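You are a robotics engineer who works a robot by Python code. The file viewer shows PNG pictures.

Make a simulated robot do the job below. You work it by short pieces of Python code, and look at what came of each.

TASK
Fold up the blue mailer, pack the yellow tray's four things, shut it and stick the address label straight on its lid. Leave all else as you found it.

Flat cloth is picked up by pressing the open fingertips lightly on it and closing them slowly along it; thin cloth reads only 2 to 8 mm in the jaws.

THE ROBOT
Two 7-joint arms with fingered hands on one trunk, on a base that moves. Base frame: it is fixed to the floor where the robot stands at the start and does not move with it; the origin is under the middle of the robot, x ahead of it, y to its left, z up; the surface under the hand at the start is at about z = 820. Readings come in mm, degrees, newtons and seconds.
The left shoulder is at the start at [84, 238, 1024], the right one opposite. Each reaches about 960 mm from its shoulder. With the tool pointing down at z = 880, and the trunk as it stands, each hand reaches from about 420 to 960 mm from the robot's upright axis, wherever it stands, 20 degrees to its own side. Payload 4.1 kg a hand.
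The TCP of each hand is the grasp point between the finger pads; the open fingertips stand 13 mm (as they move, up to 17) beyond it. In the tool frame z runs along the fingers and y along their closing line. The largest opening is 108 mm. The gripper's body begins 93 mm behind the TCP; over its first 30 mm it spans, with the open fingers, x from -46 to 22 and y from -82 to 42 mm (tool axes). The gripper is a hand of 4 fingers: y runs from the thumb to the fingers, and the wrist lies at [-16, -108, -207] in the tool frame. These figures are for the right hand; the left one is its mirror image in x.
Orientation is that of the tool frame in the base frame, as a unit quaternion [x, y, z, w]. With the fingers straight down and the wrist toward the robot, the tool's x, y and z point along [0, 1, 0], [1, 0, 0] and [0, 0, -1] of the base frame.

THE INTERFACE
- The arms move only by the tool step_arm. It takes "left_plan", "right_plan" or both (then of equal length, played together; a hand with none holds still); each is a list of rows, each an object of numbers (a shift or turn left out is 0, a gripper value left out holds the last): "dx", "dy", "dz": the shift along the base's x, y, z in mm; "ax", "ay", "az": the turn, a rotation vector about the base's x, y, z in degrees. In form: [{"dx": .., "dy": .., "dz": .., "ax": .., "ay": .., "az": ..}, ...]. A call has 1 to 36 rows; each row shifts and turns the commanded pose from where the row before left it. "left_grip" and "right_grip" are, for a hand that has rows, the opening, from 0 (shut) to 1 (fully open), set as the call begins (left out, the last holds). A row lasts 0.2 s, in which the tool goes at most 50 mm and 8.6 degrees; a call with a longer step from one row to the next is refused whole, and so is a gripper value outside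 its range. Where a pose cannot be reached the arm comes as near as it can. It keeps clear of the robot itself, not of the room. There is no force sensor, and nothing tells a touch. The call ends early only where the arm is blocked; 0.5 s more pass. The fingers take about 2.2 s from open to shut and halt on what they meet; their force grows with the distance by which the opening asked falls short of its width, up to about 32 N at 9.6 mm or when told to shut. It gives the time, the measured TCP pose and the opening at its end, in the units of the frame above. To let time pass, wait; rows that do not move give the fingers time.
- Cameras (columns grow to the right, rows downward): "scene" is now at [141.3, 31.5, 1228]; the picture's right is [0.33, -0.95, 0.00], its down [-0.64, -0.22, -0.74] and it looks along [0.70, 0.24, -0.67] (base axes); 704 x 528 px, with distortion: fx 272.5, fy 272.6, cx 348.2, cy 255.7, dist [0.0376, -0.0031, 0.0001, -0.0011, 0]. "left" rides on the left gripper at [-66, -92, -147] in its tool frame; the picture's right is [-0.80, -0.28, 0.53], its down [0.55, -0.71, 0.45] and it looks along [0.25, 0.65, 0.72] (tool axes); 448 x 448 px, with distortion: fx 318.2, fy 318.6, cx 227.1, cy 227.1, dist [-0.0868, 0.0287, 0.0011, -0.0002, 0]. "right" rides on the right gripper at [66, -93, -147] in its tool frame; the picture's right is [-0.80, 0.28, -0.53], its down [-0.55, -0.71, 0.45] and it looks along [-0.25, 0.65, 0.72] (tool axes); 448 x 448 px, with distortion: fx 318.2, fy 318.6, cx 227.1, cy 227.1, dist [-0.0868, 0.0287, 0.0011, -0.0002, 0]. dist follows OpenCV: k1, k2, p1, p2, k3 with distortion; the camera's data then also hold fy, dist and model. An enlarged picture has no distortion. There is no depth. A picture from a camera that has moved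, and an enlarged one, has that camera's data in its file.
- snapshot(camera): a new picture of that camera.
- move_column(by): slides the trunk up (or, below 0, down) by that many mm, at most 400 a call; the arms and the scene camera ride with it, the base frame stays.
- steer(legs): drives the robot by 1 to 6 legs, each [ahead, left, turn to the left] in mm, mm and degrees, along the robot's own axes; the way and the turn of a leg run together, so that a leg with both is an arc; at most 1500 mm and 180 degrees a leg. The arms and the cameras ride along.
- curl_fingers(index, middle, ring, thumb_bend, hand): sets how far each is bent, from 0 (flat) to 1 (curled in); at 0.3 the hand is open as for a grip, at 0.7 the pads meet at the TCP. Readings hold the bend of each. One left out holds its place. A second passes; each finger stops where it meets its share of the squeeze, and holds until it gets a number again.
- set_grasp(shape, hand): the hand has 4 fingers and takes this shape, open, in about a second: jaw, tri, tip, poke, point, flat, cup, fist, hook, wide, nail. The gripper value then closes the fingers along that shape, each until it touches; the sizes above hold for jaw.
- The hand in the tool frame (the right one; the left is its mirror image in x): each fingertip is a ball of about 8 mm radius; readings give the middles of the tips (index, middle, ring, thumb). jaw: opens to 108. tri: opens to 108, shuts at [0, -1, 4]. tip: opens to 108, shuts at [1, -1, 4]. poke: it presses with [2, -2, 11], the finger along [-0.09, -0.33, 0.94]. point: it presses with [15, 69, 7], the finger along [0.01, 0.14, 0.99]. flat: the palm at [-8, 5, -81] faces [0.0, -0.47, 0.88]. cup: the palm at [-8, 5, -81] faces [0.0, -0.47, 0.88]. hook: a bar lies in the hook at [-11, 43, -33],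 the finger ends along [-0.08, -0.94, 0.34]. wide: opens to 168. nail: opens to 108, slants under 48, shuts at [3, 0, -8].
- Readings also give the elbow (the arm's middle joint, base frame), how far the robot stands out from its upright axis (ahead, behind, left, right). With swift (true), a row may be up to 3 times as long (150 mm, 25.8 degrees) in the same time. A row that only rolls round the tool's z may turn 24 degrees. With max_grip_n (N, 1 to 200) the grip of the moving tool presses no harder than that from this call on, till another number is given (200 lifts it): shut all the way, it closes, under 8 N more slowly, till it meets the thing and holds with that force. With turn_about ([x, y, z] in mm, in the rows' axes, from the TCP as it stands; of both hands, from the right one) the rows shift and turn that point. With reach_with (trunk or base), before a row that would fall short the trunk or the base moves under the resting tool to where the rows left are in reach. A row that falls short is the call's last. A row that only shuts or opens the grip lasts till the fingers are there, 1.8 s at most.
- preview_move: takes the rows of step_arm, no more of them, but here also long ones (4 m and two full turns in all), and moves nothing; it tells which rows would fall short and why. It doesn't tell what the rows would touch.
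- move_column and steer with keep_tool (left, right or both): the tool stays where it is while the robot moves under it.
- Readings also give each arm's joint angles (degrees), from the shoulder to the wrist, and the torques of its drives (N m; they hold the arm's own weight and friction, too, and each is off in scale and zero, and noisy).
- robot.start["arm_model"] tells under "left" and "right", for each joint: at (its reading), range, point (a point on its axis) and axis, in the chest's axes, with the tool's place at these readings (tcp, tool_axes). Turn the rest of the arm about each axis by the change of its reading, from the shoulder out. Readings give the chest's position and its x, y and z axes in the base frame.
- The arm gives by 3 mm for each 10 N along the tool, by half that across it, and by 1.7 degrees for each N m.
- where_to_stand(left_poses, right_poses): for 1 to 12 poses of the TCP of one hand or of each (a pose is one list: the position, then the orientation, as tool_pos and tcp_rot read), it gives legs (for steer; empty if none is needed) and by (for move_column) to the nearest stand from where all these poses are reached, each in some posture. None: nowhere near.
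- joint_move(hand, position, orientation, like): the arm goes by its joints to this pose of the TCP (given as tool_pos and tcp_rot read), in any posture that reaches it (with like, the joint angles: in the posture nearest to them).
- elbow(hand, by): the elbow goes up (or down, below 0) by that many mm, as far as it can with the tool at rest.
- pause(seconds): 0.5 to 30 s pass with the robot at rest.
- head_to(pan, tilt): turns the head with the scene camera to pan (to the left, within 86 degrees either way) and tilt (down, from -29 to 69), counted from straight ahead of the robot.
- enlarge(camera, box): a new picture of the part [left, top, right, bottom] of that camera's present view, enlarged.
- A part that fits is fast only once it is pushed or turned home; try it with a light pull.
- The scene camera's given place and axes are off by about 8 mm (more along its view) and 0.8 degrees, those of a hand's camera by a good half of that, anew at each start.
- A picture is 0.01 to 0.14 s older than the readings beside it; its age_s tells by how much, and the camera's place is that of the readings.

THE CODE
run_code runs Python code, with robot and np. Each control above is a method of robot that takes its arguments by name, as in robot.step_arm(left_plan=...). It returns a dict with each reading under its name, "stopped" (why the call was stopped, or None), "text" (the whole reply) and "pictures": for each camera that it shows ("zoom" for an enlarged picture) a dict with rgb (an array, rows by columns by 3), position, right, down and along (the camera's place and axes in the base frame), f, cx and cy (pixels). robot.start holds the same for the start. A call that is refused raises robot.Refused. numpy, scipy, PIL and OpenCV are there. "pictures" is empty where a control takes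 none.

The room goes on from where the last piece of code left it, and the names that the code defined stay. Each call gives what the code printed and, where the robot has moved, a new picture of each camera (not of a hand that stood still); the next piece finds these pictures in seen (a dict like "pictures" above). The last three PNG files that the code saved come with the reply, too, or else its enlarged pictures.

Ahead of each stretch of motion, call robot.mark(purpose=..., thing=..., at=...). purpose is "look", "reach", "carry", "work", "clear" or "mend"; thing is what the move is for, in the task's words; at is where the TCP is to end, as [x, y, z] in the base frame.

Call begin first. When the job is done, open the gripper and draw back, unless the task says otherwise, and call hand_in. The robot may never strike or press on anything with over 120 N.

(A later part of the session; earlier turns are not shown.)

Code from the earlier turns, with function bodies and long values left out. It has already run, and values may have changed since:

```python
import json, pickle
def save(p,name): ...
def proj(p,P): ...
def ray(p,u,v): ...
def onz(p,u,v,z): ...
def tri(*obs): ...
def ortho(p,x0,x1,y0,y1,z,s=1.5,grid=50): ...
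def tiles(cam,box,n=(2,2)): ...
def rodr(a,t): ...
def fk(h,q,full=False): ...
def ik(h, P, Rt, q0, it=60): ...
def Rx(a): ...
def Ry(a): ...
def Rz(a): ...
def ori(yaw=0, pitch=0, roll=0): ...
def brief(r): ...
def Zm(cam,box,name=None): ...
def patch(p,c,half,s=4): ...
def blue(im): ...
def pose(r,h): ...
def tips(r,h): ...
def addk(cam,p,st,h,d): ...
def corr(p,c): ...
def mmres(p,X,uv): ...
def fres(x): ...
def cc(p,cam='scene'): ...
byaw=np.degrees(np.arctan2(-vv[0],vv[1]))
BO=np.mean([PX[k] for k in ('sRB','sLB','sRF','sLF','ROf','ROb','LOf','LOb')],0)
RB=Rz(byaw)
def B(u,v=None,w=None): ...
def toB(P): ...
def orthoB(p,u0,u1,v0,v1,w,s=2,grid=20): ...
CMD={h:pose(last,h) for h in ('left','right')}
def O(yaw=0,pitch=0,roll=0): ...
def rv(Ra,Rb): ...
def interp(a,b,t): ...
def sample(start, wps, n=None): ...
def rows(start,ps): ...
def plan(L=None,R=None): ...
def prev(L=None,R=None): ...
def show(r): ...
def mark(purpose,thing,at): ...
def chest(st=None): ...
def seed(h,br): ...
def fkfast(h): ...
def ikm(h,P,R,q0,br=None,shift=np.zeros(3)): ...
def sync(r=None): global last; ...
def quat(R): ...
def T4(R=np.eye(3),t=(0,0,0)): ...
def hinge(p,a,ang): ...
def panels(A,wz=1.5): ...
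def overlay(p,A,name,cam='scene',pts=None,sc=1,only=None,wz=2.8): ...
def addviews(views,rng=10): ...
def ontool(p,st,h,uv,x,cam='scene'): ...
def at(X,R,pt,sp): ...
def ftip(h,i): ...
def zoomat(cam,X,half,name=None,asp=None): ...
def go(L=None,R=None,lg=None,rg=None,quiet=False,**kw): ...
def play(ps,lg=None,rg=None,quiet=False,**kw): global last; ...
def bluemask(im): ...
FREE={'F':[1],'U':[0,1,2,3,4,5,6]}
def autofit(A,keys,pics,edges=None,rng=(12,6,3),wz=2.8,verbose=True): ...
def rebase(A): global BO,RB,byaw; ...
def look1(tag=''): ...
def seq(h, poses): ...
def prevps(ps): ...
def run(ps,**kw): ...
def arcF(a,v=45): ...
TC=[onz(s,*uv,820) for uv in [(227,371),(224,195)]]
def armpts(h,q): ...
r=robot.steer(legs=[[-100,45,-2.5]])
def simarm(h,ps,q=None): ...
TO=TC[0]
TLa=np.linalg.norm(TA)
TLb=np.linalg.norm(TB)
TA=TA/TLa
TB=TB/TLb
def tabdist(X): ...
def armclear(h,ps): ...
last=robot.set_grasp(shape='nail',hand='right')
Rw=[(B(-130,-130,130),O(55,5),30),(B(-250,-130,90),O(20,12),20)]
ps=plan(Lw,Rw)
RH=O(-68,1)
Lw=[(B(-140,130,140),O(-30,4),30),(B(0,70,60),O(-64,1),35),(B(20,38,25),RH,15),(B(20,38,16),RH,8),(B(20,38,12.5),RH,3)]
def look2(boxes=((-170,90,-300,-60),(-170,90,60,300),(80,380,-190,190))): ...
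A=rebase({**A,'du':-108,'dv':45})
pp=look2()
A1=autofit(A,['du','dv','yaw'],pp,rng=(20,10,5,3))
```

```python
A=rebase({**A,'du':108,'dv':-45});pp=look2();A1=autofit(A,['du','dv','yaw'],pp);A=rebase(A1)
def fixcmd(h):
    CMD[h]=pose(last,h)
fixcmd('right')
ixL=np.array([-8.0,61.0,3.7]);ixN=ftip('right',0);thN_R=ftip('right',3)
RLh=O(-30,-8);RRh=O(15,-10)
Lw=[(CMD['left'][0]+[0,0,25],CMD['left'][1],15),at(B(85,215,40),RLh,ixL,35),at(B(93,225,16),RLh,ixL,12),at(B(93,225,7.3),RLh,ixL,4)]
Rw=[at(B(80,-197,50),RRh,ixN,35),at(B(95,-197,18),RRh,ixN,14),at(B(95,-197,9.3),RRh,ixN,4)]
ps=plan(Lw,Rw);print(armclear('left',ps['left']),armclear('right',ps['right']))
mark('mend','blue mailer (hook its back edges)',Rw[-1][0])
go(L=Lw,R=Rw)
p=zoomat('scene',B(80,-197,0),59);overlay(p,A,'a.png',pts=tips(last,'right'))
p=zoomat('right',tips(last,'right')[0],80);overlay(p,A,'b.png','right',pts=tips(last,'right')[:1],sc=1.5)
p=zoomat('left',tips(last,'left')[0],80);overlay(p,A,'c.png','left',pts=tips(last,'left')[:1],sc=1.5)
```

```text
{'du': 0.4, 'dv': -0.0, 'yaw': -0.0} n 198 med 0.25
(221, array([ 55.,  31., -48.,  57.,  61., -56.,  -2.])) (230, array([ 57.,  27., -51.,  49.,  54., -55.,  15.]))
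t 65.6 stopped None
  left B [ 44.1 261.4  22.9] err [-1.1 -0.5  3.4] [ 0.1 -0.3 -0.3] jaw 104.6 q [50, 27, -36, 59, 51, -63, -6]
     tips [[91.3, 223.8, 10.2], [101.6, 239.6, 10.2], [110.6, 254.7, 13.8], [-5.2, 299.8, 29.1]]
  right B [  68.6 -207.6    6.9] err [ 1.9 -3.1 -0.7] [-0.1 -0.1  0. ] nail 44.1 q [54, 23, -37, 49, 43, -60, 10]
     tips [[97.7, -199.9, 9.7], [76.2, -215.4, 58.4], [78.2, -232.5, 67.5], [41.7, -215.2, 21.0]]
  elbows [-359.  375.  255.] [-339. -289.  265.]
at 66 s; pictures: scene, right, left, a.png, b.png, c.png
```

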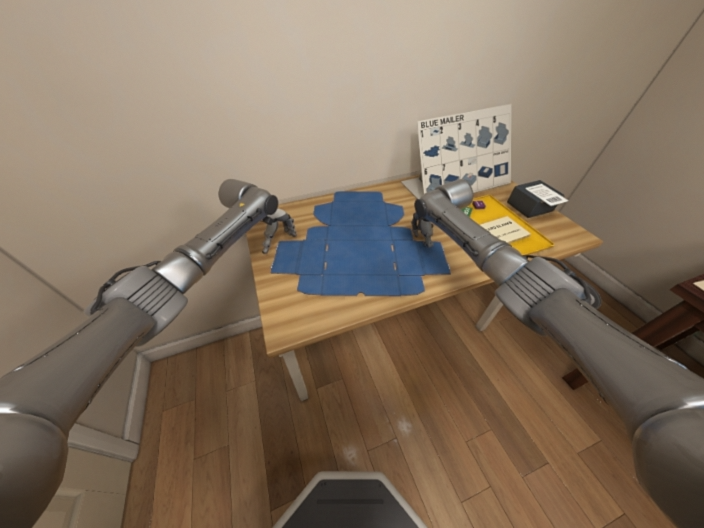

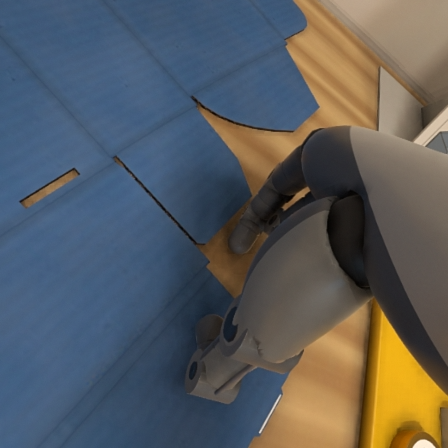

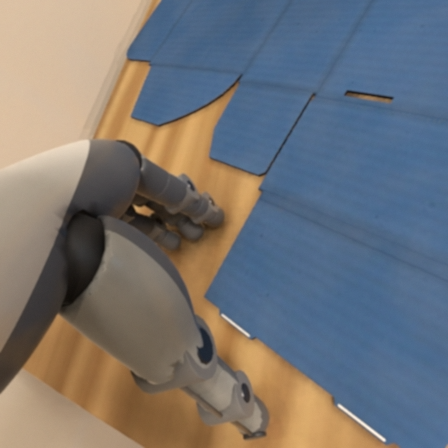

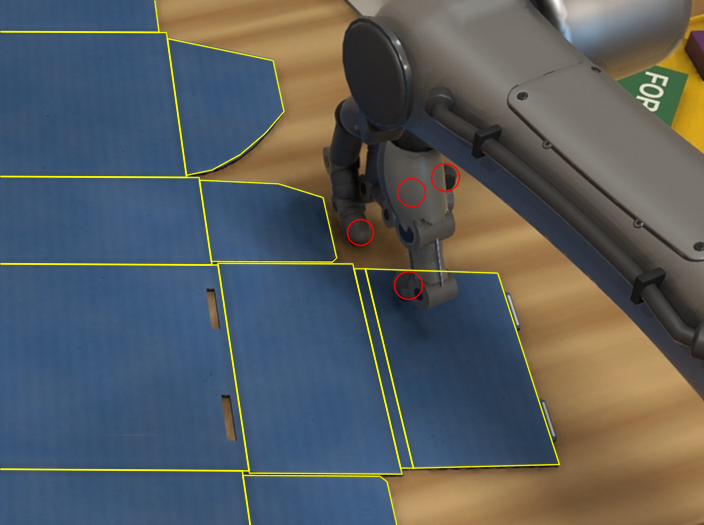

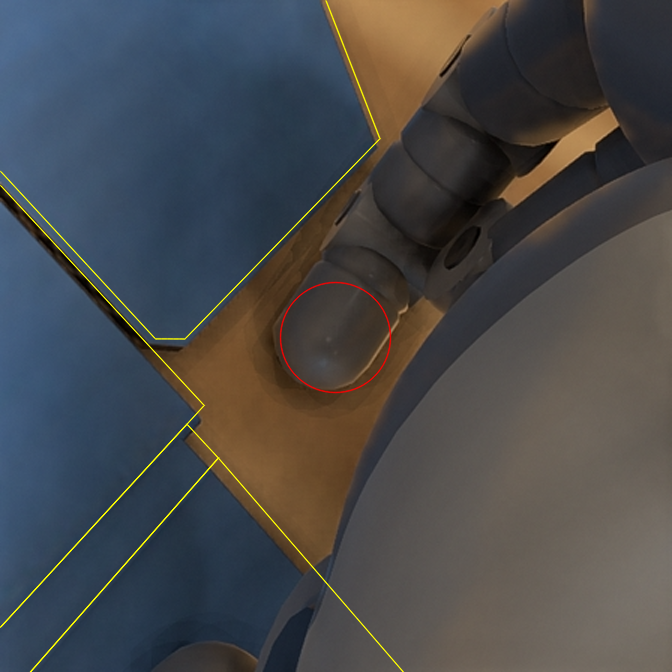

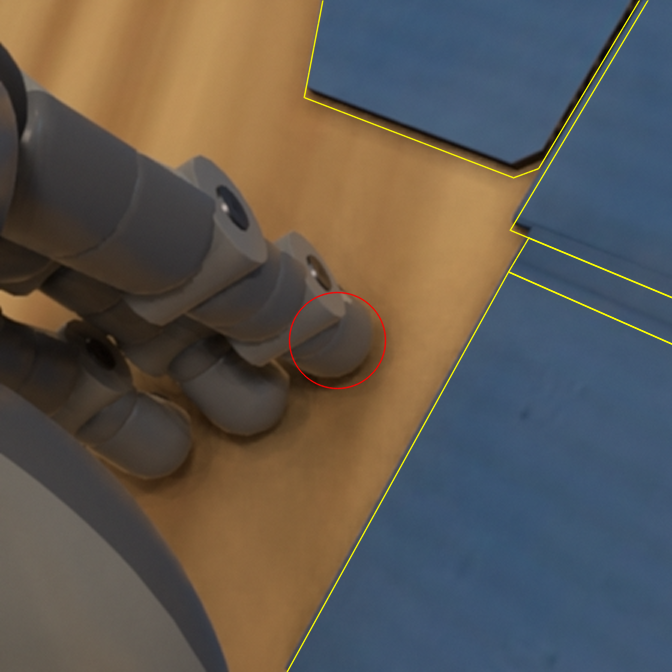

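```python
import re
def truecmd():
    z=[dict(dx=0.0)]
    t=robot.preview_move(left_plan=z,right_plan=z)['text']
    for h in ('left','right'):
        m=re.search(h+r' fingertips at the last pose[^\[]*(\[\[.*\]\])',t);T=np.array(json.loads(m.group(1)))
        P,R=CMD[h];d=(T-(P+np.array(last[h+'_fingertips'])@R.T)).mean(0);print(h,'cmd offset',(d@RB).round(1))
        if np.linalg.norm(d)>0.7: CMD[h]=(P+d,R)
truecmd()
def rel(h,d,sp,R=None): return (CMD[h][0]+RB@np.array(d,float),CMD[h][1] if R is None else R,sp)
dl=np.array([-12.5,5,2.2]);dr=np.array([-17.5,9,0]);D=np.array([-108,45,0])
pl=[rel('left',dl*[.1,.1,1],1),rel('left',dl*[.55,.55,1],1),rel('left',dl,1)]+[rel('left',dl+D*t,1) for t in (.07,.17,.29,.42,.55,.68,.8,.9,.97,1)]
pr=[rel('right',dr*.1,1),rel('right',dr*.55,1),rel('right',dr,1)]+[rel('right',dr+D*t,1) for t in (.07,.17,.29,.42,.55,.68,.8,.9,.97,1)]
mark('mend','blue mailer (slide flaps over the table edge)',pr[-1][0])
run({**seq('left',pl),**seq('right',pr)})
A=rebase({**A,'du':-108,'dv':45});pp=look2();A1=autofit(A,['du','dv','yaw'],pp,rng=(15,8,4,3))
overlay(pp[0][1],A1,'a.png');overlay(pp[1][1],A1,'b.png')
```

```text
left cmd offset [-0.4  0.3  1. ]
right cmd offset [ 1.3 -2.5 -0.8]
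t 68.6 stopped None
  left B [-77.1 312.   24. ] err [-1.4 -0.2  1.3] [ 0.  -0.6 -0.4] jaw 104.6 q [32, 40, -31, 93, 48, -69, 5]
     tips [[-29.9, 274.4, 11.6], [-18.8, 289.5, 11.8], [-10.5, 305.3, 15.3], [-126.4, 350.5, 29.9]]
  right B [ -58.6 -152.2    8.6] err [-1.1  0.9  1.8] [-0.1 -0.4 -0. ] nail 44.1 q [36, 28, -37, 89, 30, -76, 29]
     tips [[-28.4, -144.6, 10.1], [-51.2, -160.0, 60.1], [-49.4, -177.2, 69.2], [-85.6, -159.8, 22.6]]
  elbows [-463.  476.  214.] [-425. -349.  184.]
{'du': -1.3, 'dv': -12.6, 'yaw': 1.4} n 5 med 0.15
at 69 s; pictures: scene, right, left, a.png, b.png
```

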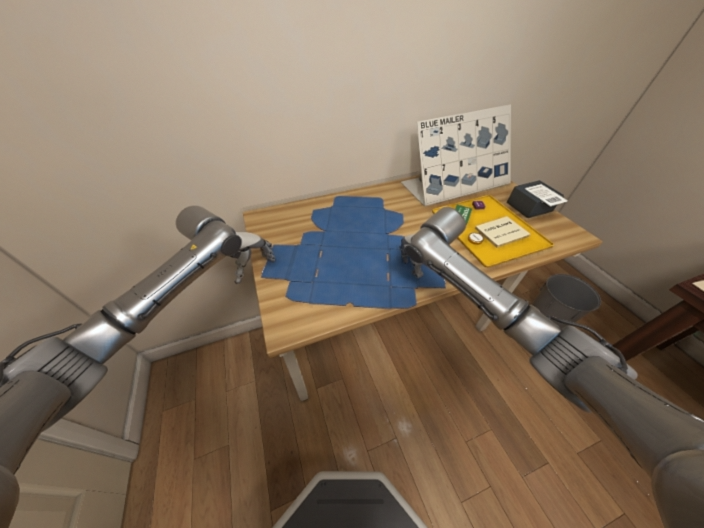

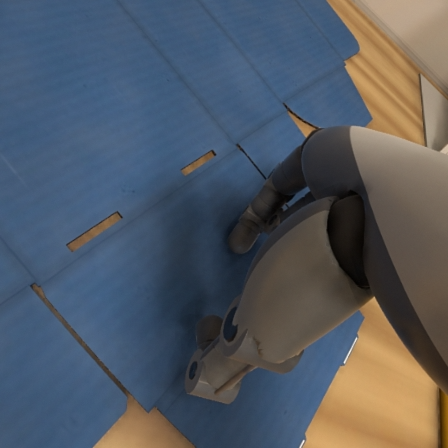

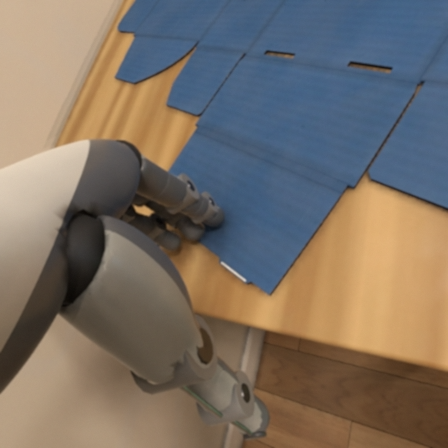

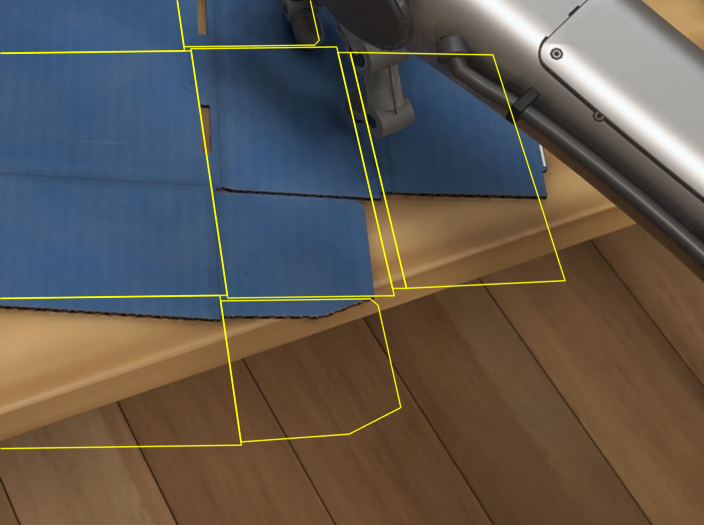

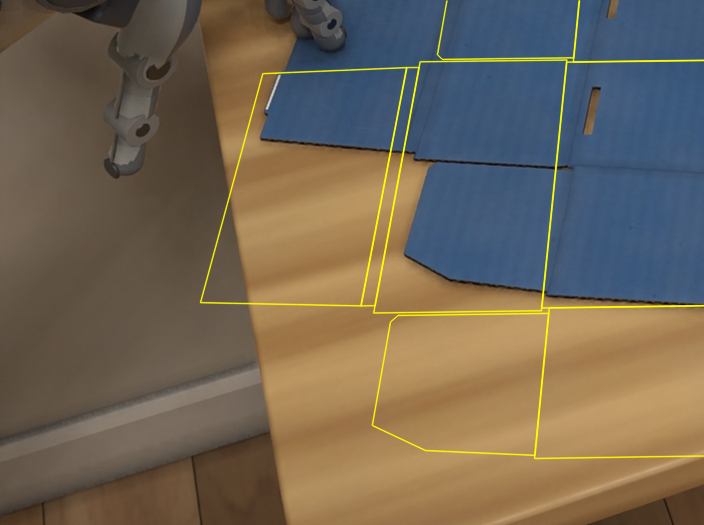

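```python
A=rebase({**A,'du':76,'dv':-22,'yaw':-1.5});pp=look2();A1=autofit(A,['du','dv','yaw'],pp,rng=(20,10,5,3));A=rebase(A1)
print(BO,byaw,[toB(t) for t in TC]);show(last)
overlay(pp[0][1],A,'a.png',pts=tips(last,'right'))
p=zoomat('right',B(-78,-170,0),60,'b.png');overlay(p,A,'b.png','right',sc=1.5)
p=zoomat('left',tips(last,'left')[0],80);overlay(p,A,'c.png','left',pts=tips(last,'left')[:1],sc=1.5)
```

```text
{'du': -3.7, 'dv': -1.3, 'yaw': -2.2} n 199 med 0.32
[452.73 533.43 820.  ] -13.126118462806398 [array([-300.96,  189.27,    0.  ]), array([244.3 , 439.22,   0.  ]), array([ 168.54, -824.4 ,    0.  ])]
t 68.6 stopped None
  left B [-60.1 286.9  24. ] err [-1.4 -0.2  1.3] [ 0.  -0.6 -0.4] jaw 104.6 q [32, 40, -31, 93, 48, -69, 5]
     tips [[-10.5, 252.4, 11.6], [-0.4, 268.3, 11.8], [6.8, 284.5, 15.3], [-111.7, 322.2, 29.9]]
  right B [ -11.5 -175.1    8.6] err [-1.2  0.8  1.8] [-0.  -0.4 -0. ] nail 44.1 q [36, 28, -37, 89, 30, -76, 29]
     tips [[18.2, -165.6, 10.1], [-3.7, -182.4, 60.1], [-0.7, -199.4, 69.2], [-37.9, -184.4, 22.6]]
at 69 s; pictures: a.png, b.png, c.png
```

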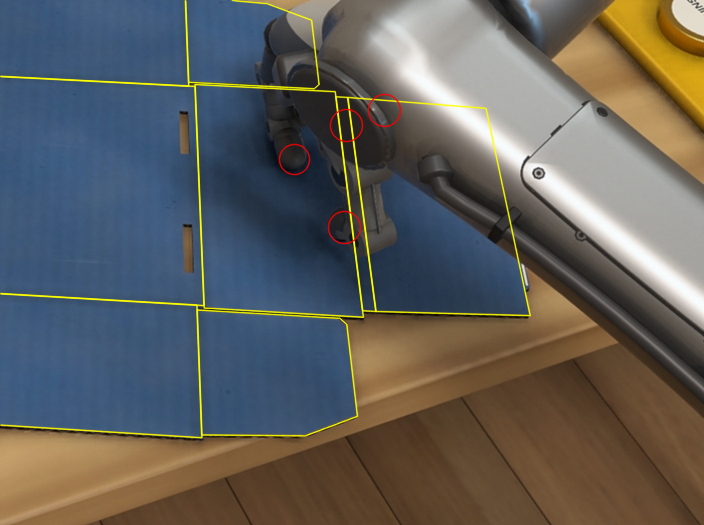

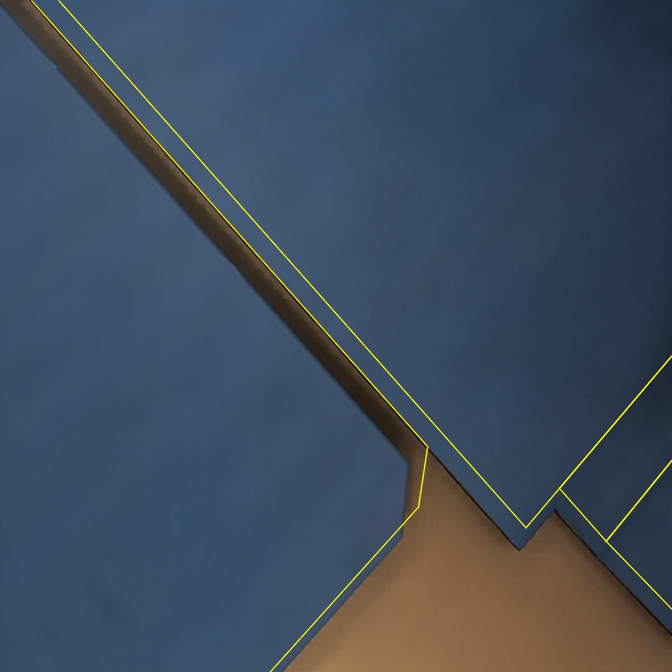

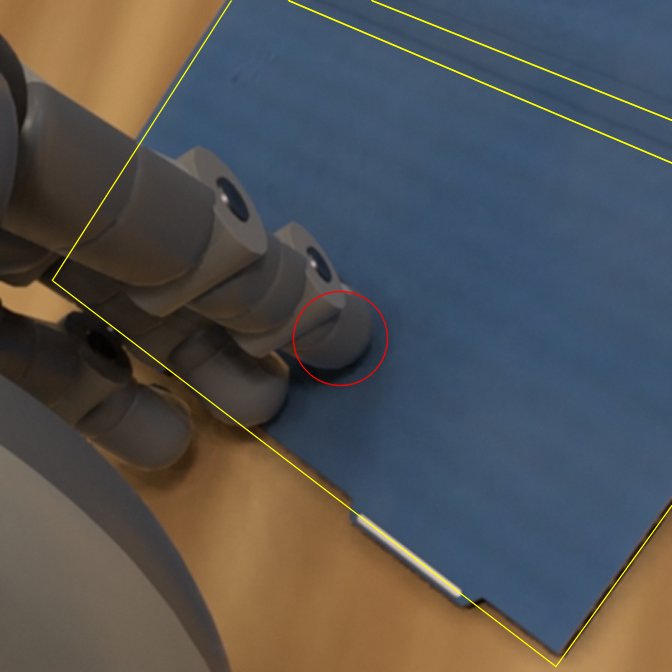

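```python
truecmd()
ixNL=np.array([-0.9,29.5,-7.7]);ixN=ftip('right',0)
RLh=O(-20,-10);RRh=O(15,-10)
mark('mend','blue mailer (hook its back edges)',at(B(92,-197,7),RRh,ixN,1)[0])
go(L=[rel('left',(5,0,15),12),at(B(80,228,40),RLh,ixNL,30)],R=[rel('right',(5,0,15),12),at(B(85,-197,32),RRh,ixN,30)],quiet=True)
last=robot.set_grasp(shape='nail',hand='left')
go(L=[at(B(89,225,30),RLh,ixNL,3),at(B(89,225,14),RLh,ixNL,5),at(B(89,225,5.5),RLh,ixNL,4)],R=[at(B(92,-197,25),RRh,ixN,3),at(B(92,-197,14),RRh,ixN,4),at(B(92,-197,5.5),RRh,ixN,4)],lg=0.4)
p=zoomat('right',tips(last,'right')[0],60);overlay(p,A,'b.png','right',pts=tips(last,'right')[:1],sc=1.5)
p=zoomat('left',tips(last,'left')[0],60);overlay(p,A,'c.png','left',pts=tips(last,'left')[:1],sc=1.5)
```

```text
left cmd offset [-0.1 -0.4  0. ]
right cmd offset [-0.   0.   0.1]
t 74.4 stopped None
  left B [ 61.3 234.9   5.2] err [ 0.6 -1.3  2.2] [-0.4 -0.4 -0.1] nail 42.9 q [50, 25, -37, 57, 47, -62, 2]
     tips [[87.8, 224.5, 9.6], [68.5, 242.5, 54.4], [72.7, 260.0, 64.6], [35.3, 245.7, 18.9]]
  right B [  62.7 -204.2    4.4] err [0.9 0.3 0.2] [ 0.  -0.5  0. ] nail 43.5 q [44, 26, -36, 70, 34, -68, 24]
     tips [[90.3, -195.9, 7.6], [69.9, -212.1, 55.9], [71.8, -229.3, 65.0], [35.7, -211.9, 18.3]]
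  elbows [-345.  318.  249.] [-321. -367.  215.]
at 74 s; pictures: scene, right, left, b.png, c.png
```

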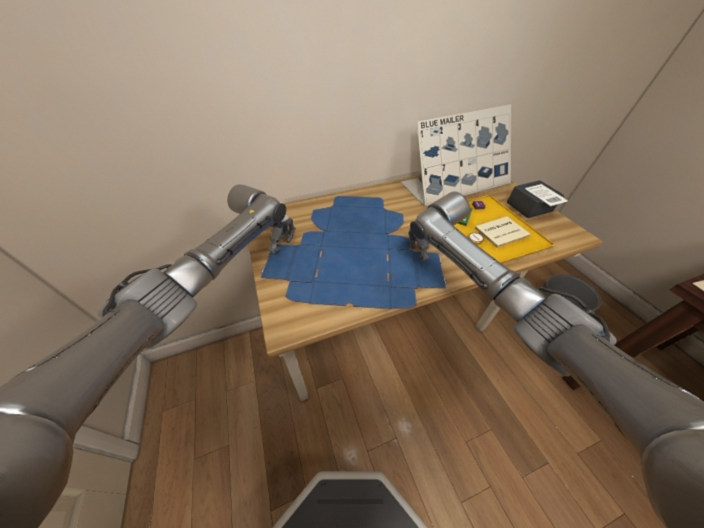

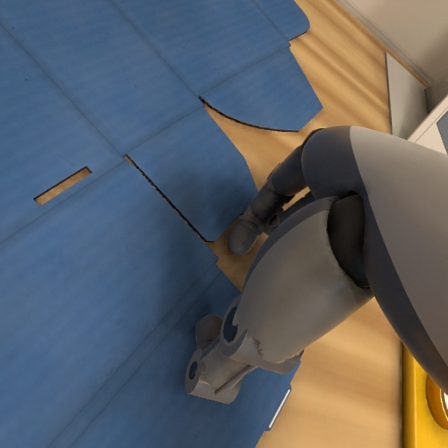

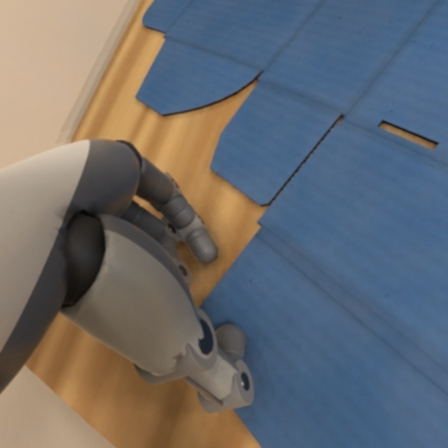

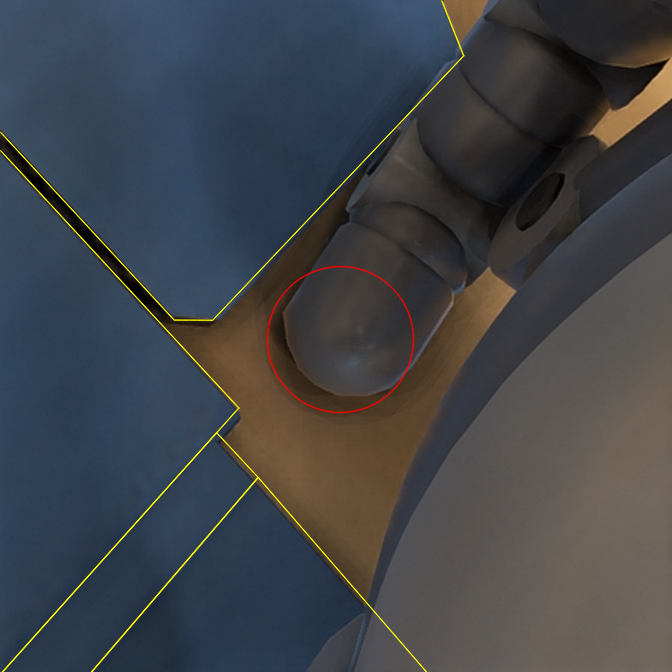

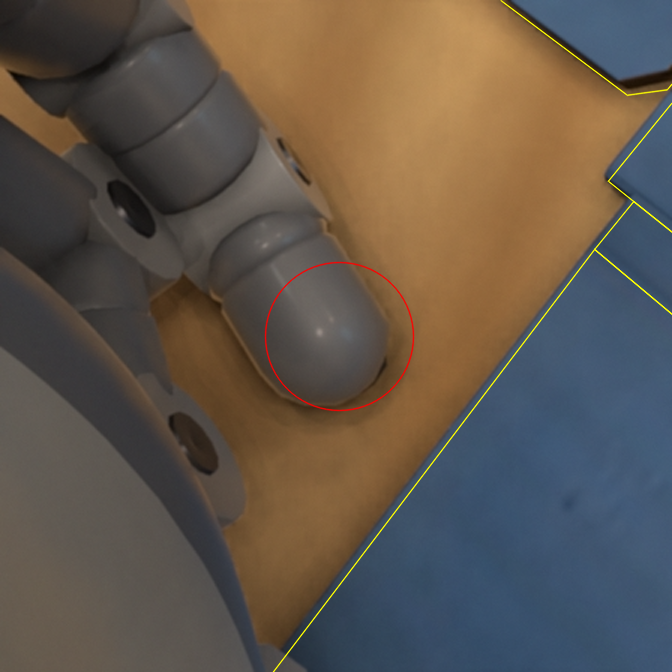

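```python
dl=np.array([-12.5,5,0]);dr=np.array([-11,6,-0.8]);D=np.array([-61,26,0])
ts=(.1,.25,.42,.6,.77,.92,1)
pl=[rel('left',dl*.4,1),rel('left',dl,1)]+[rel('left',dl+D*t,1) for t in ts]
pr=[rel('right',dr*.4,1),rel('right',dr,1)]+[rel('right',dr+D*t,1) for t in ts]
mark('mend','blue mailer (slide flaps over the table edge)',pr[-1][0])
run({**seq('left',pl),**seq('right',pr)})
A=rebase({**A,'du':-59,'dv':24});pp=look2()
FREE['F']=[1]
try:
    A1=autofit(A,['du','dv','yaw'],pp,rng=(15,8,4,3))
except Exception as e: print(e);A1=A
overlay(pp[0][1],A1,'a.png');overlay(pp[1][1],A1,'b.png')
```

```text
t 76.6 stopped None
  left B [-11.1 265.6   5.9] err [ 1.6 -1.7  2.9] [-0.4 -0.9 -0.1] nail 43.9 q [38, 33, -34, 80, 44, -68, 8]
     tips [[16.5, 255.8, 8.8], [-4.3, 273.2, 55.2], [-0.3, 290.7, 65.4], [-37.3, 276.3, 19.4]]
  right B [  -8.8 -173.3    5.9] err [ 1.4 -0.7  2.5] [ 0.2 -0.7 -0.2] nail 43.4 q [36, 27, -37, 88, 28, -76, 33]
     tips [[20.3, -165.6, 7.9], [-1.8, -181.3, 57.4], [0.0, -198.5, 66.5], [-35.9, -180.8, 19.7]]
  elbows [-411.  381.  216.] [-364. -387.  184.]
{'du': -0.7, 'dv': 1.7, 'yaw': -0.2} n 194 med 0.35
at 77 s; pictures: scene, right, left, a.png, b.png
```

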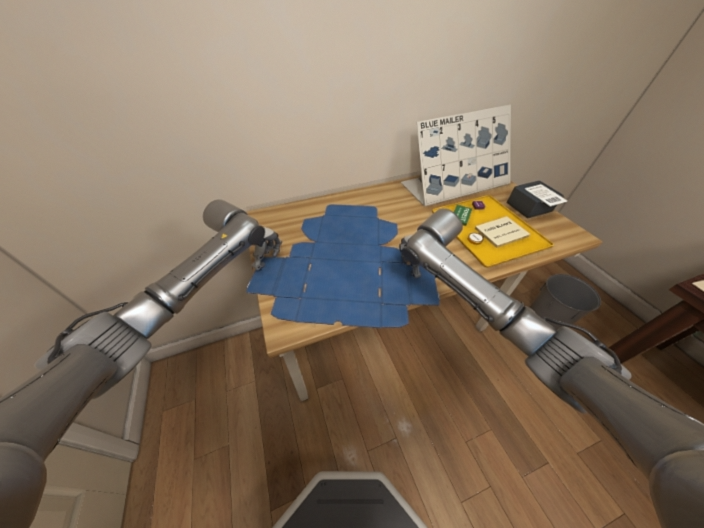

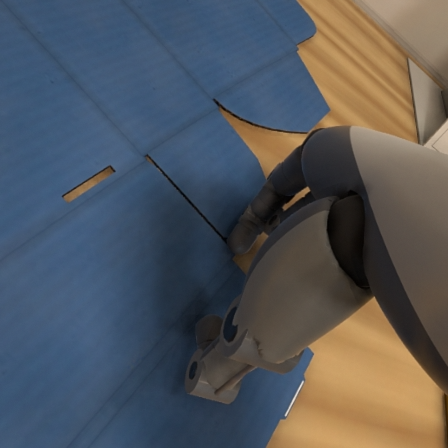

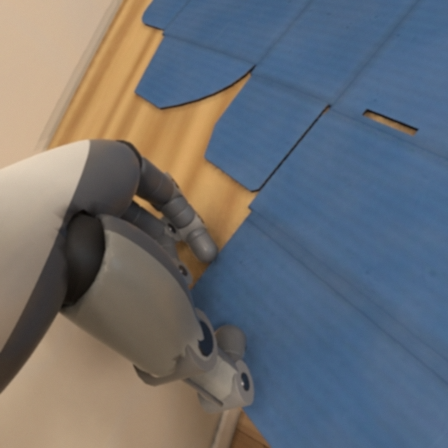

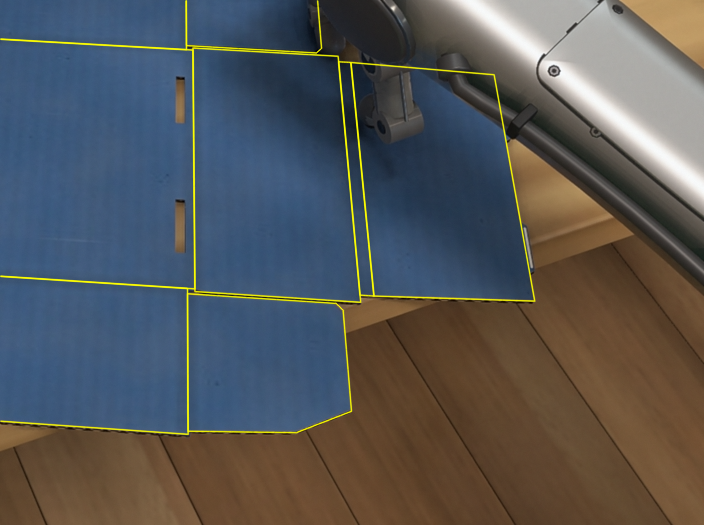

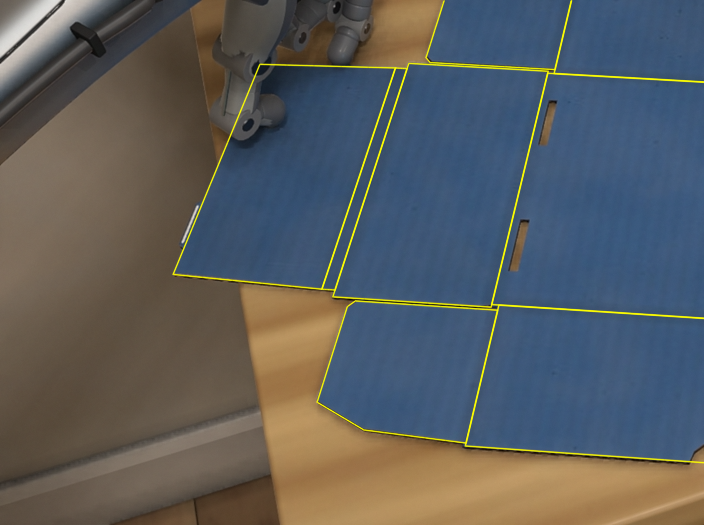

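```python
A=rebase(A1);print([toB(t) for t in TC],toB(chest()[0]))
thR=ftip('right',3)
RH=O(-72,1);RF=O(15,20)
mark('reach','blue mailer front wall',at(B(-143,-97,-13),RF,thR,1)[0])
Lw=[rel('left',(8,0,25),12),(B(25,130,60),O(-50,-3),30),(B(18,35,35),RH,25)]
Rw=[rel('right',(8,0,25),12),at(B(-150,-130,60),O(15,12),thR,35),at(B(-178,-107,40),RF,thR,20)]
ps=plan(Lw,Rw);print(armclear('left',ps['left']),armclear('right',ps['right']))
go(L=Lw,R=Rw,lg=1.0)
last=robot.curl_fingers(index=0.95,hand='right');print(last['right_fingertips'],last['left_fingertips'])
thR=ftip('right',3);TL=np.array(last['left_fingertips']);dz=np.mean([(RH@TL[i])[2] for i in (0,3)]);print([(RH@TL[i])[2] for i in (0,3)])
Lw=[(B(18,35,17-dz),RH,8),(B(18,35,9-dz),RH,3)]
Rw=[at(B(-174,-105,-8),RF,thR,15),at(B(-165,-103,-15),RF,thR,8),at(B(-143,-97,-14),RF,thR,8)]
ps=plan(Lw,Rw);print(armclear('left',ps['left']),armclear('right',ps['right']))
go(L=Lw,R=Rw)
```

```text
[array([-241.93,  162.61,    0.  ]), array([302.32, 414.74,   0.  ]), array([ 231.62, -849.18,    0.  ])] [-651.07  -73.07  446.3 ]
(236, array([ 50.,  31., -51.,  83.,  76., -59., -31.])) (229, array([ 14.,  29., -60., 122., -24., -73.,  63.]))
t 79.3 stopped None
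  left B [18.4 35.1 32.9] err [ 0.4  0.1 -2.1] [-0.2 -0.1  0.1] nail 104.6 q [45, 26, -40, 83, 68, -68, -33]
     tips [[37.4, -23.7, 31.6], [25.8, 42.8, 82.1], [41.4, 52.2, 91.7], [6.3, 95.2, 29.4]]
  right B [-146.9 -100.9   40.3] err [ 0.9 -2.4 -1.4] [ 0.  -0.   0.2] nail 44.3 q [6, 22, -52, 122, -25, -70, 52]
     tips [[-124.3, -95.6, 57.7], [-164.7, -115.7, 87.5], [-166.8, -133.9, 94.1], [-177.0, -109.4, 38.6]]
  elbows [-310.  302.  221.] [-493. -416.   87.]
[[4.3, -12.9, -31.6], [-9.6, -3.6, -51.6], [-26.7, -7.7, -60.1], [-0.4, -30.0, -9.1]] [[-0.2, 61.7, 2.7], [9.4, -4.0, -49.3], [27.2, -7.8, -59.0], [7.1, -61.0, 2.2]]
[np.float64(-1.6227752997418639), np.float64(-3.264261722018355)]
(216, array([ 48.,  28., -49.,  80.,  74., -60., -34.])) (217, array([  8.,  20., -51., 109., -26., -60.,  56.]))
t 82.8 stopped None
  left B [18.3 35.1 12.7] err [0.3 0.1 1.3] [ 0.2 -0.   0.1] nail 104.7 q [44, 25, -41, 80, 68, -66, -35]
     tips [[37.3, -23.7, 10.9], [25.8, 42.4, 62.0], [41.5, 51.7, 71.6], [5.7, 96.1, 10.5]]
  right B [-113.7  -88.9  -12.6] err [-0.8 -0.4 -0.3] [0.  0.1 0. ] fingers 32.5 q [8, 20, -52, 110, -26, -60, 56]
     tips [[-144.5, -92.9, 31.9], [-131.4, -103.6, 34.7], [-133.5, -121.9, 41.3], [-143.8, -97.4, -14.2]]
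  elbows [-313.  296.  214.] [-480. -409.   84.]
at 83 s; pictures: scene, right, left
```

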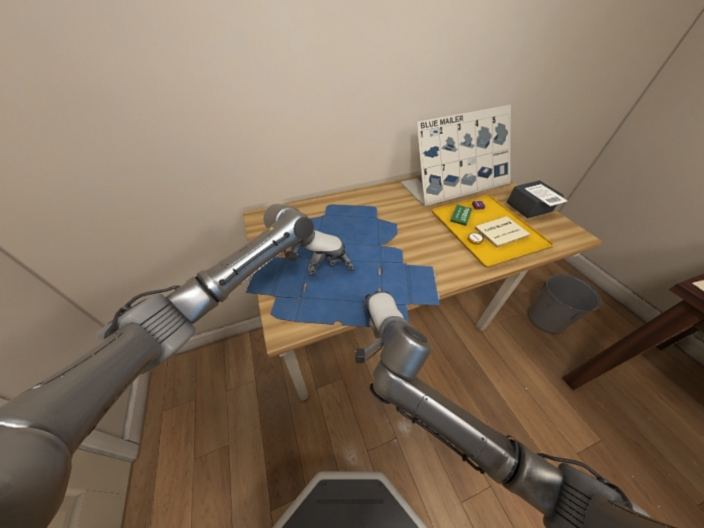

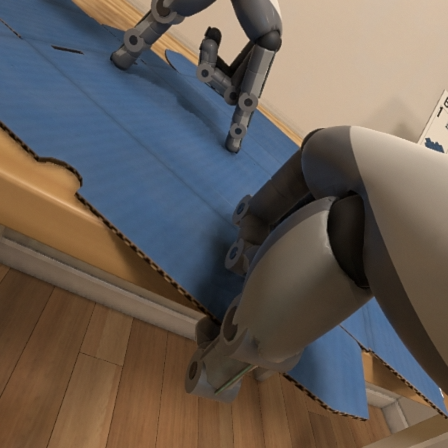

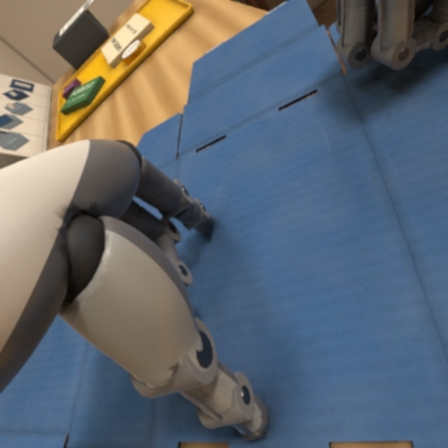

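```python
def ballF(a,r=65,v=-97,off=9.5):
    a=np.radians(a);return B(-76.5-r*np.cos(a)-off*np.sin(a),v,1.5+r*np.sin(a)-off*np.cos(a))
Rw=[at(ballF(a),RF,thR,sp) for a,sp in [(0,5),(10,8),(22,12),(35,14),(48,14),(60,12)]]
mark('work','blue mailer front wall',at(ballF(112),RF,thR,1)[0])
go(R=Rw,L=[rel('left',(0,0,-1),1)])
pa=zoomat('scene',B(-40,0,0),95);overlay(pa,{**A,'F':60},'a.png');save(pa,'b.png')
```

```text
t 84.9 stopped None
  left B [20.5 34.8 16.7] err [ 2.5 -0.2  6.3] [ 0.5 -0.2  0.5] nail 97.2 q [45, 25, -41, 81, 67, -66, -34]
     tips [[40.9, -25.2, 15.2], [27.7, 41.9, 66.0], [43.3, 51.3, 75.8], [8.3, 93.8, 15.2]]
  right B [-86.4 -89.   53.5] err [ 0.7 -0.5 -1.3] [ 0.1 -0.1  0.2] fingers 35.6 q [14, 21, -49, 116, -18, -69, 51]
     tips [[-117.4, -93.2, 97.9], [-104.3, -103.8, 100.7], [-106.4, -122.1, 107.2], [-120.3, -100.2, 48.0]]
  elbows [-311.  295.  218.] [-440. -407.   97.]
at 85 s; pictures: scene, right, left, a.png, b.png
```

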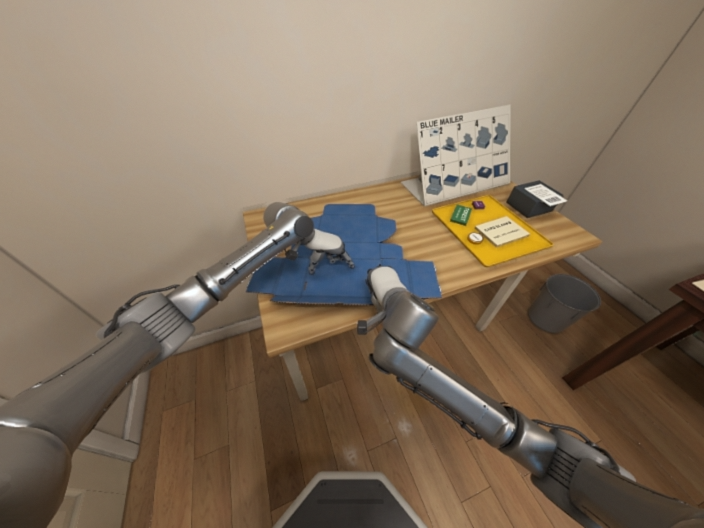

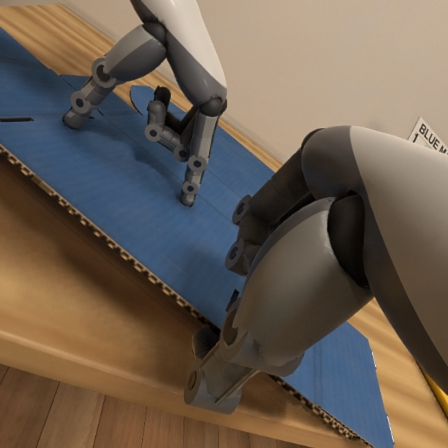

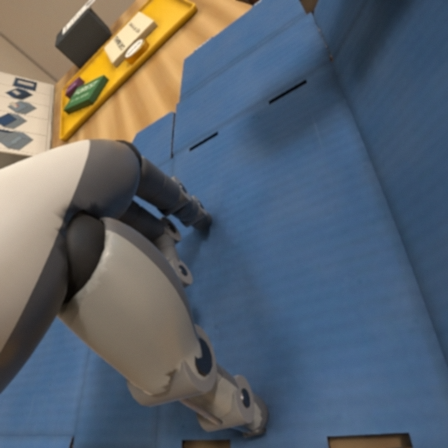

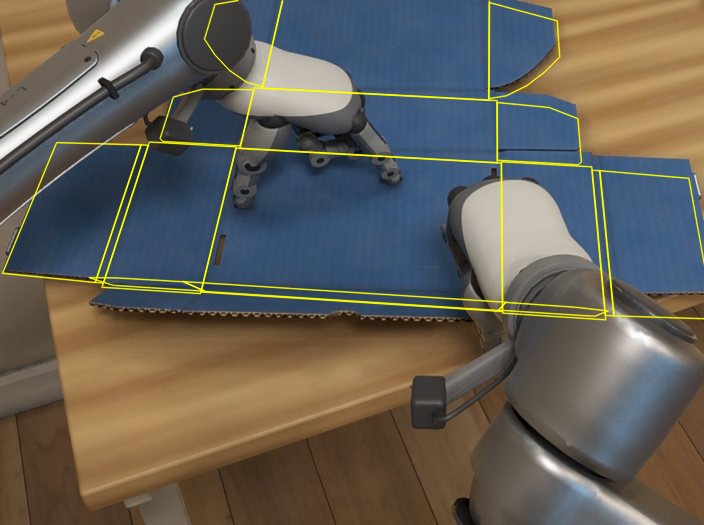

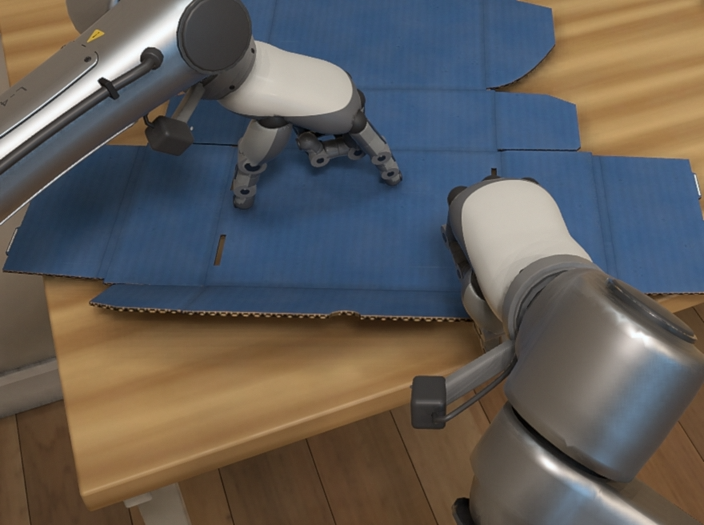

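```python
print(last['right_fingertips'],last['right_joint torques'],last['left_joint torques'])
mark('work','blue mailer front wall',at(ballF(20),RF,thR,1)[0])
go(R=[at(ballF(40,66),RF,thR,12),at(ballF(18,68),RF,thR,12)])
print(last['right_fingertips'],last['right_joint torques'],last['left_joint torques'])
pp=look2();E0={k:v for k,v in FREE.items() if k[0]!='F'}
A1=autofit({**A,'du':4,'yaw':2},['du','dv','yaw'],pp,edges=E0,rng=(12,6,3))
pa=zoomat('scene',B(-60,40,0),75);overlay(pa,{**A1,'F':20},'a.png');save(pa,'b.png')
```

```text
[[4.1, -13.8, -52.3], [-9.6, -3.6, -51.6], [-26.7, -7.7, -60.1], [-2.0, -35.4, -7.1]] [20.2, 0.72, 4.91, 7.48, -2.1, 1.48, 0.14] [14.84, 3.93, 2.57, 3.15, -0.15, -0.35, -0.17]
t 86.6 stopped None
  left B [17.3 34.8 12.4] err [-0.7 -0.2  2. ] [ 0.1 -0.   0.1] nail 100.5 q [44, 25, -41, 81, 68, -66, -35]
     tips [[33.7, -20.3, 8.1], [24.7, 42.3, 61.6], [40.4, 51.6, 71.3], [4.4, 94.6, 9.2]]
  right B [-113.7  -86.2   14. ] err [ 0.3  2.3 -1.2] [-0.1  0.   0.2] fingers 32.6 q [9, 20, -51, 114, -24, -65, 54]
     tips [[-144.5, -90.2, 58.4], [-131.5, -100.9, 61.3], [-133.5, -119.2, 67.9], [-143.8, -96.4, 12.4]]
  elbows [-315.  296.  218.] [-473. -406.   88.]
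[[4.1, -13.8, -52.3], [-9.6, -3.6, -51.6], [-26.7, -7.7, -60.1], [-2.0, -30.4, -9.3]] [14.12, 1.11, 3.6, 6.71, -1.49, 0.46, -0.04] [19.37, 4.48, 5.47, 4.35, -0.42, 0.41, -0.02]
{'du': -0.3, 'dv': 1.3, 'yaw': -0.3} n 126 med 0.33
at 87 s; pictures: scene, right, left, a.png, b.png
```

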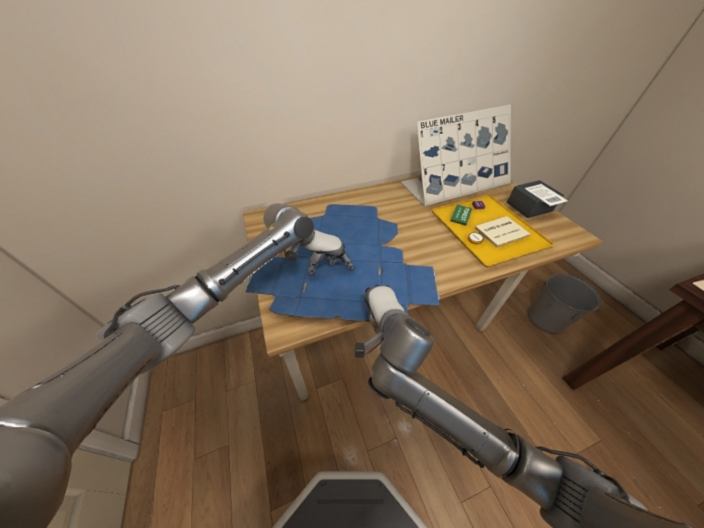

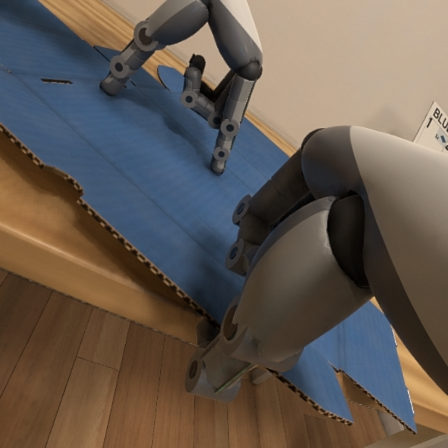

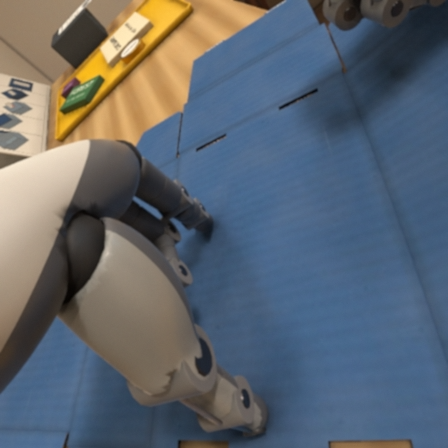

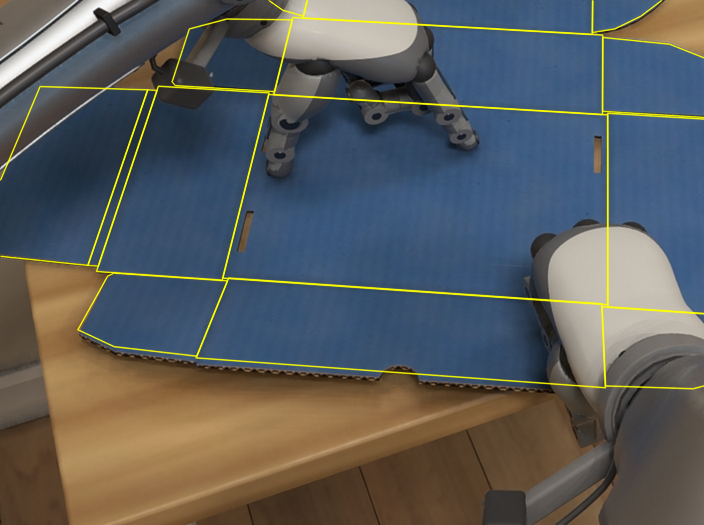

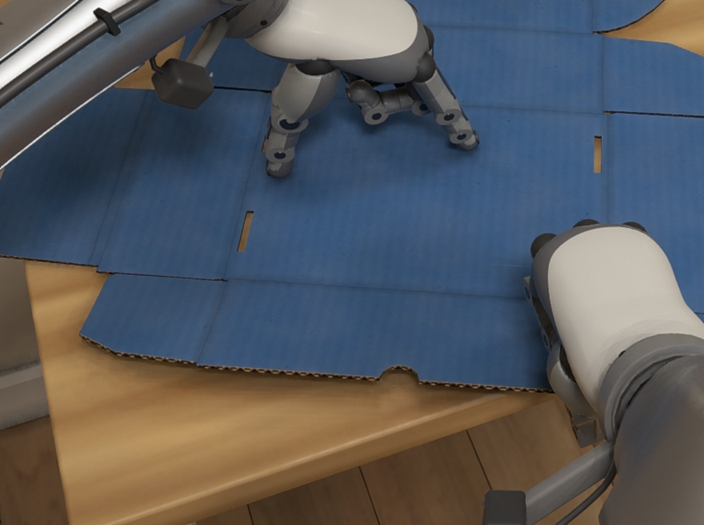

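```python
A=rebase({**A1,'F':17})
def two(h,i,j,Xi,Xj,tilt=0,T=None):
    # pose putting tips i,j on Xi,Xj (midpoint, direction); tilt about that line
    T=np.array(last[h+'_fingertips']) if T is None else T
    a=T[i]-T[j];a/=np.linalg.norm(a);z=np.array([0,0,1.]);z=z-a*(z@a);z/=np.linalg.norm(z);Mt=np.array([a,z,np.cross(a,z)]).T
    b=Xi-Xj;b=b/np.linalg.norm(b);d=np.array([0,0,-1.]);d=d-b*(d@b);d/=np.linalg.norm(d);d=rodr(b,np.radians(tilt))@d;Mw=np.array([b,d,np.cross(b,d)]).T
    R=Mw@Mt.T;return (Xi+Xj)/2-R@(T[i]+T[j])/2,R
Ph,Rh=two('left',0,3,B(-10,-55,10),B(-10,62,10),-12,TL);print(RB.T@Rh)
up=np.array([0,0,1.])
mark('work','blue mailer front wall',at(ballF(125),O(5,20),thR,1)[0])
go(L=[rel('left',(0,0,10),8),(Ph+8*up,Rh,20),(Ph,Rh,6),(Ph-5.5*up,Rh,4)],quiet=False)
RF=O(5,20)
Rw=[at(ballF(a,r),RF,thR,sp) for a,r,sp in [(30,65,12),(45,65,14),(60,65,14),(75,65,14),(90,64,12)]]
go(R=Rw);print(last['right_fingertips'],last['right_joint torques'],last['left_joint torques'])
pa=zoomat('scene',B(-40,0,20),90);overlay(pa,{**A,'F':85},'a.png');save(pa,'b.png')
```

```text
[[ 0.98  0.06 -0.21]
 [ 0.06 -1.   -0.  ]
 [-0.21 -0.01 -0.98]]
t 89.1 stopped None
  left B [-12.1   2.4  12.6] err [ 0.8 -1.3  5. ] [-0.2  0.   0.1] nail 102.3 q [52, 19, -42, 66, 83, -79, -48]
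     tips [[-9.2, -58.8, 8.8], [7.1, 7.3, 58.9], [26.2, 12.3, 64.7], [-8.4, 65.7, 9.0]]
  right B [-112.9  -89.4   13.7] err [ 0.3  1.  -1.5] [-0.1  0.   0.2] fingers 32.7 q [9, 20, -51, 114, -24, -64, 54]
     tips [[-143.7, -93.6, 58.1], [-130.6, -104.1, 61.0], [-132.6, -122.4, 67.6], [-143.0, -99.7, 12.1]]
  elbows [-276.  250.  240.] [-471. -409.   88.]
t 91.1 stopped None
  left B [-11.7   1.4  12.4] err [ 1.2 -2.3  4.8] [-0.6 -0.2  0.2] nail 99.4 q [52, 19, -42, 67, 83, -79, -48]
     tips [[-9.4, -56.1, 9.1], [7.4, 6.7, 58.7], [26.5, 11.7, 64.5], [-8.1, 64.6, 8.3]]
  right B [-55.  -93.1  67.2] err [-0.2  0.8 -0. ] [-0.2 -0.  -0. ] fingers 35.2 q [17, 14, -45, 111, -23, -76, 53]
     tips [[-86.1, -91.5, 111.6], [-75.2, -104.3, 114.5], [-80.4, -121.9, 121.1], [-90.1, -98.1, 62.7]]
  elbows [-276.  249.  244.] [-424. -360.   92.]
[[4.1, -13.8, -52.3], [-9.6, -3.6, -51.6], [-26.7, -7.7, -60.1], [-1.9, -34.8, -7.9]] [20.29, 0.09, 4.72, 6.96, -2.27, 0.97, 0.02] [17.85, 4.31, 1.77, 1.93, -1.04, -0.49, -0.19]
at 91 s; pictures: scene, right, left, a.png, b.png
```

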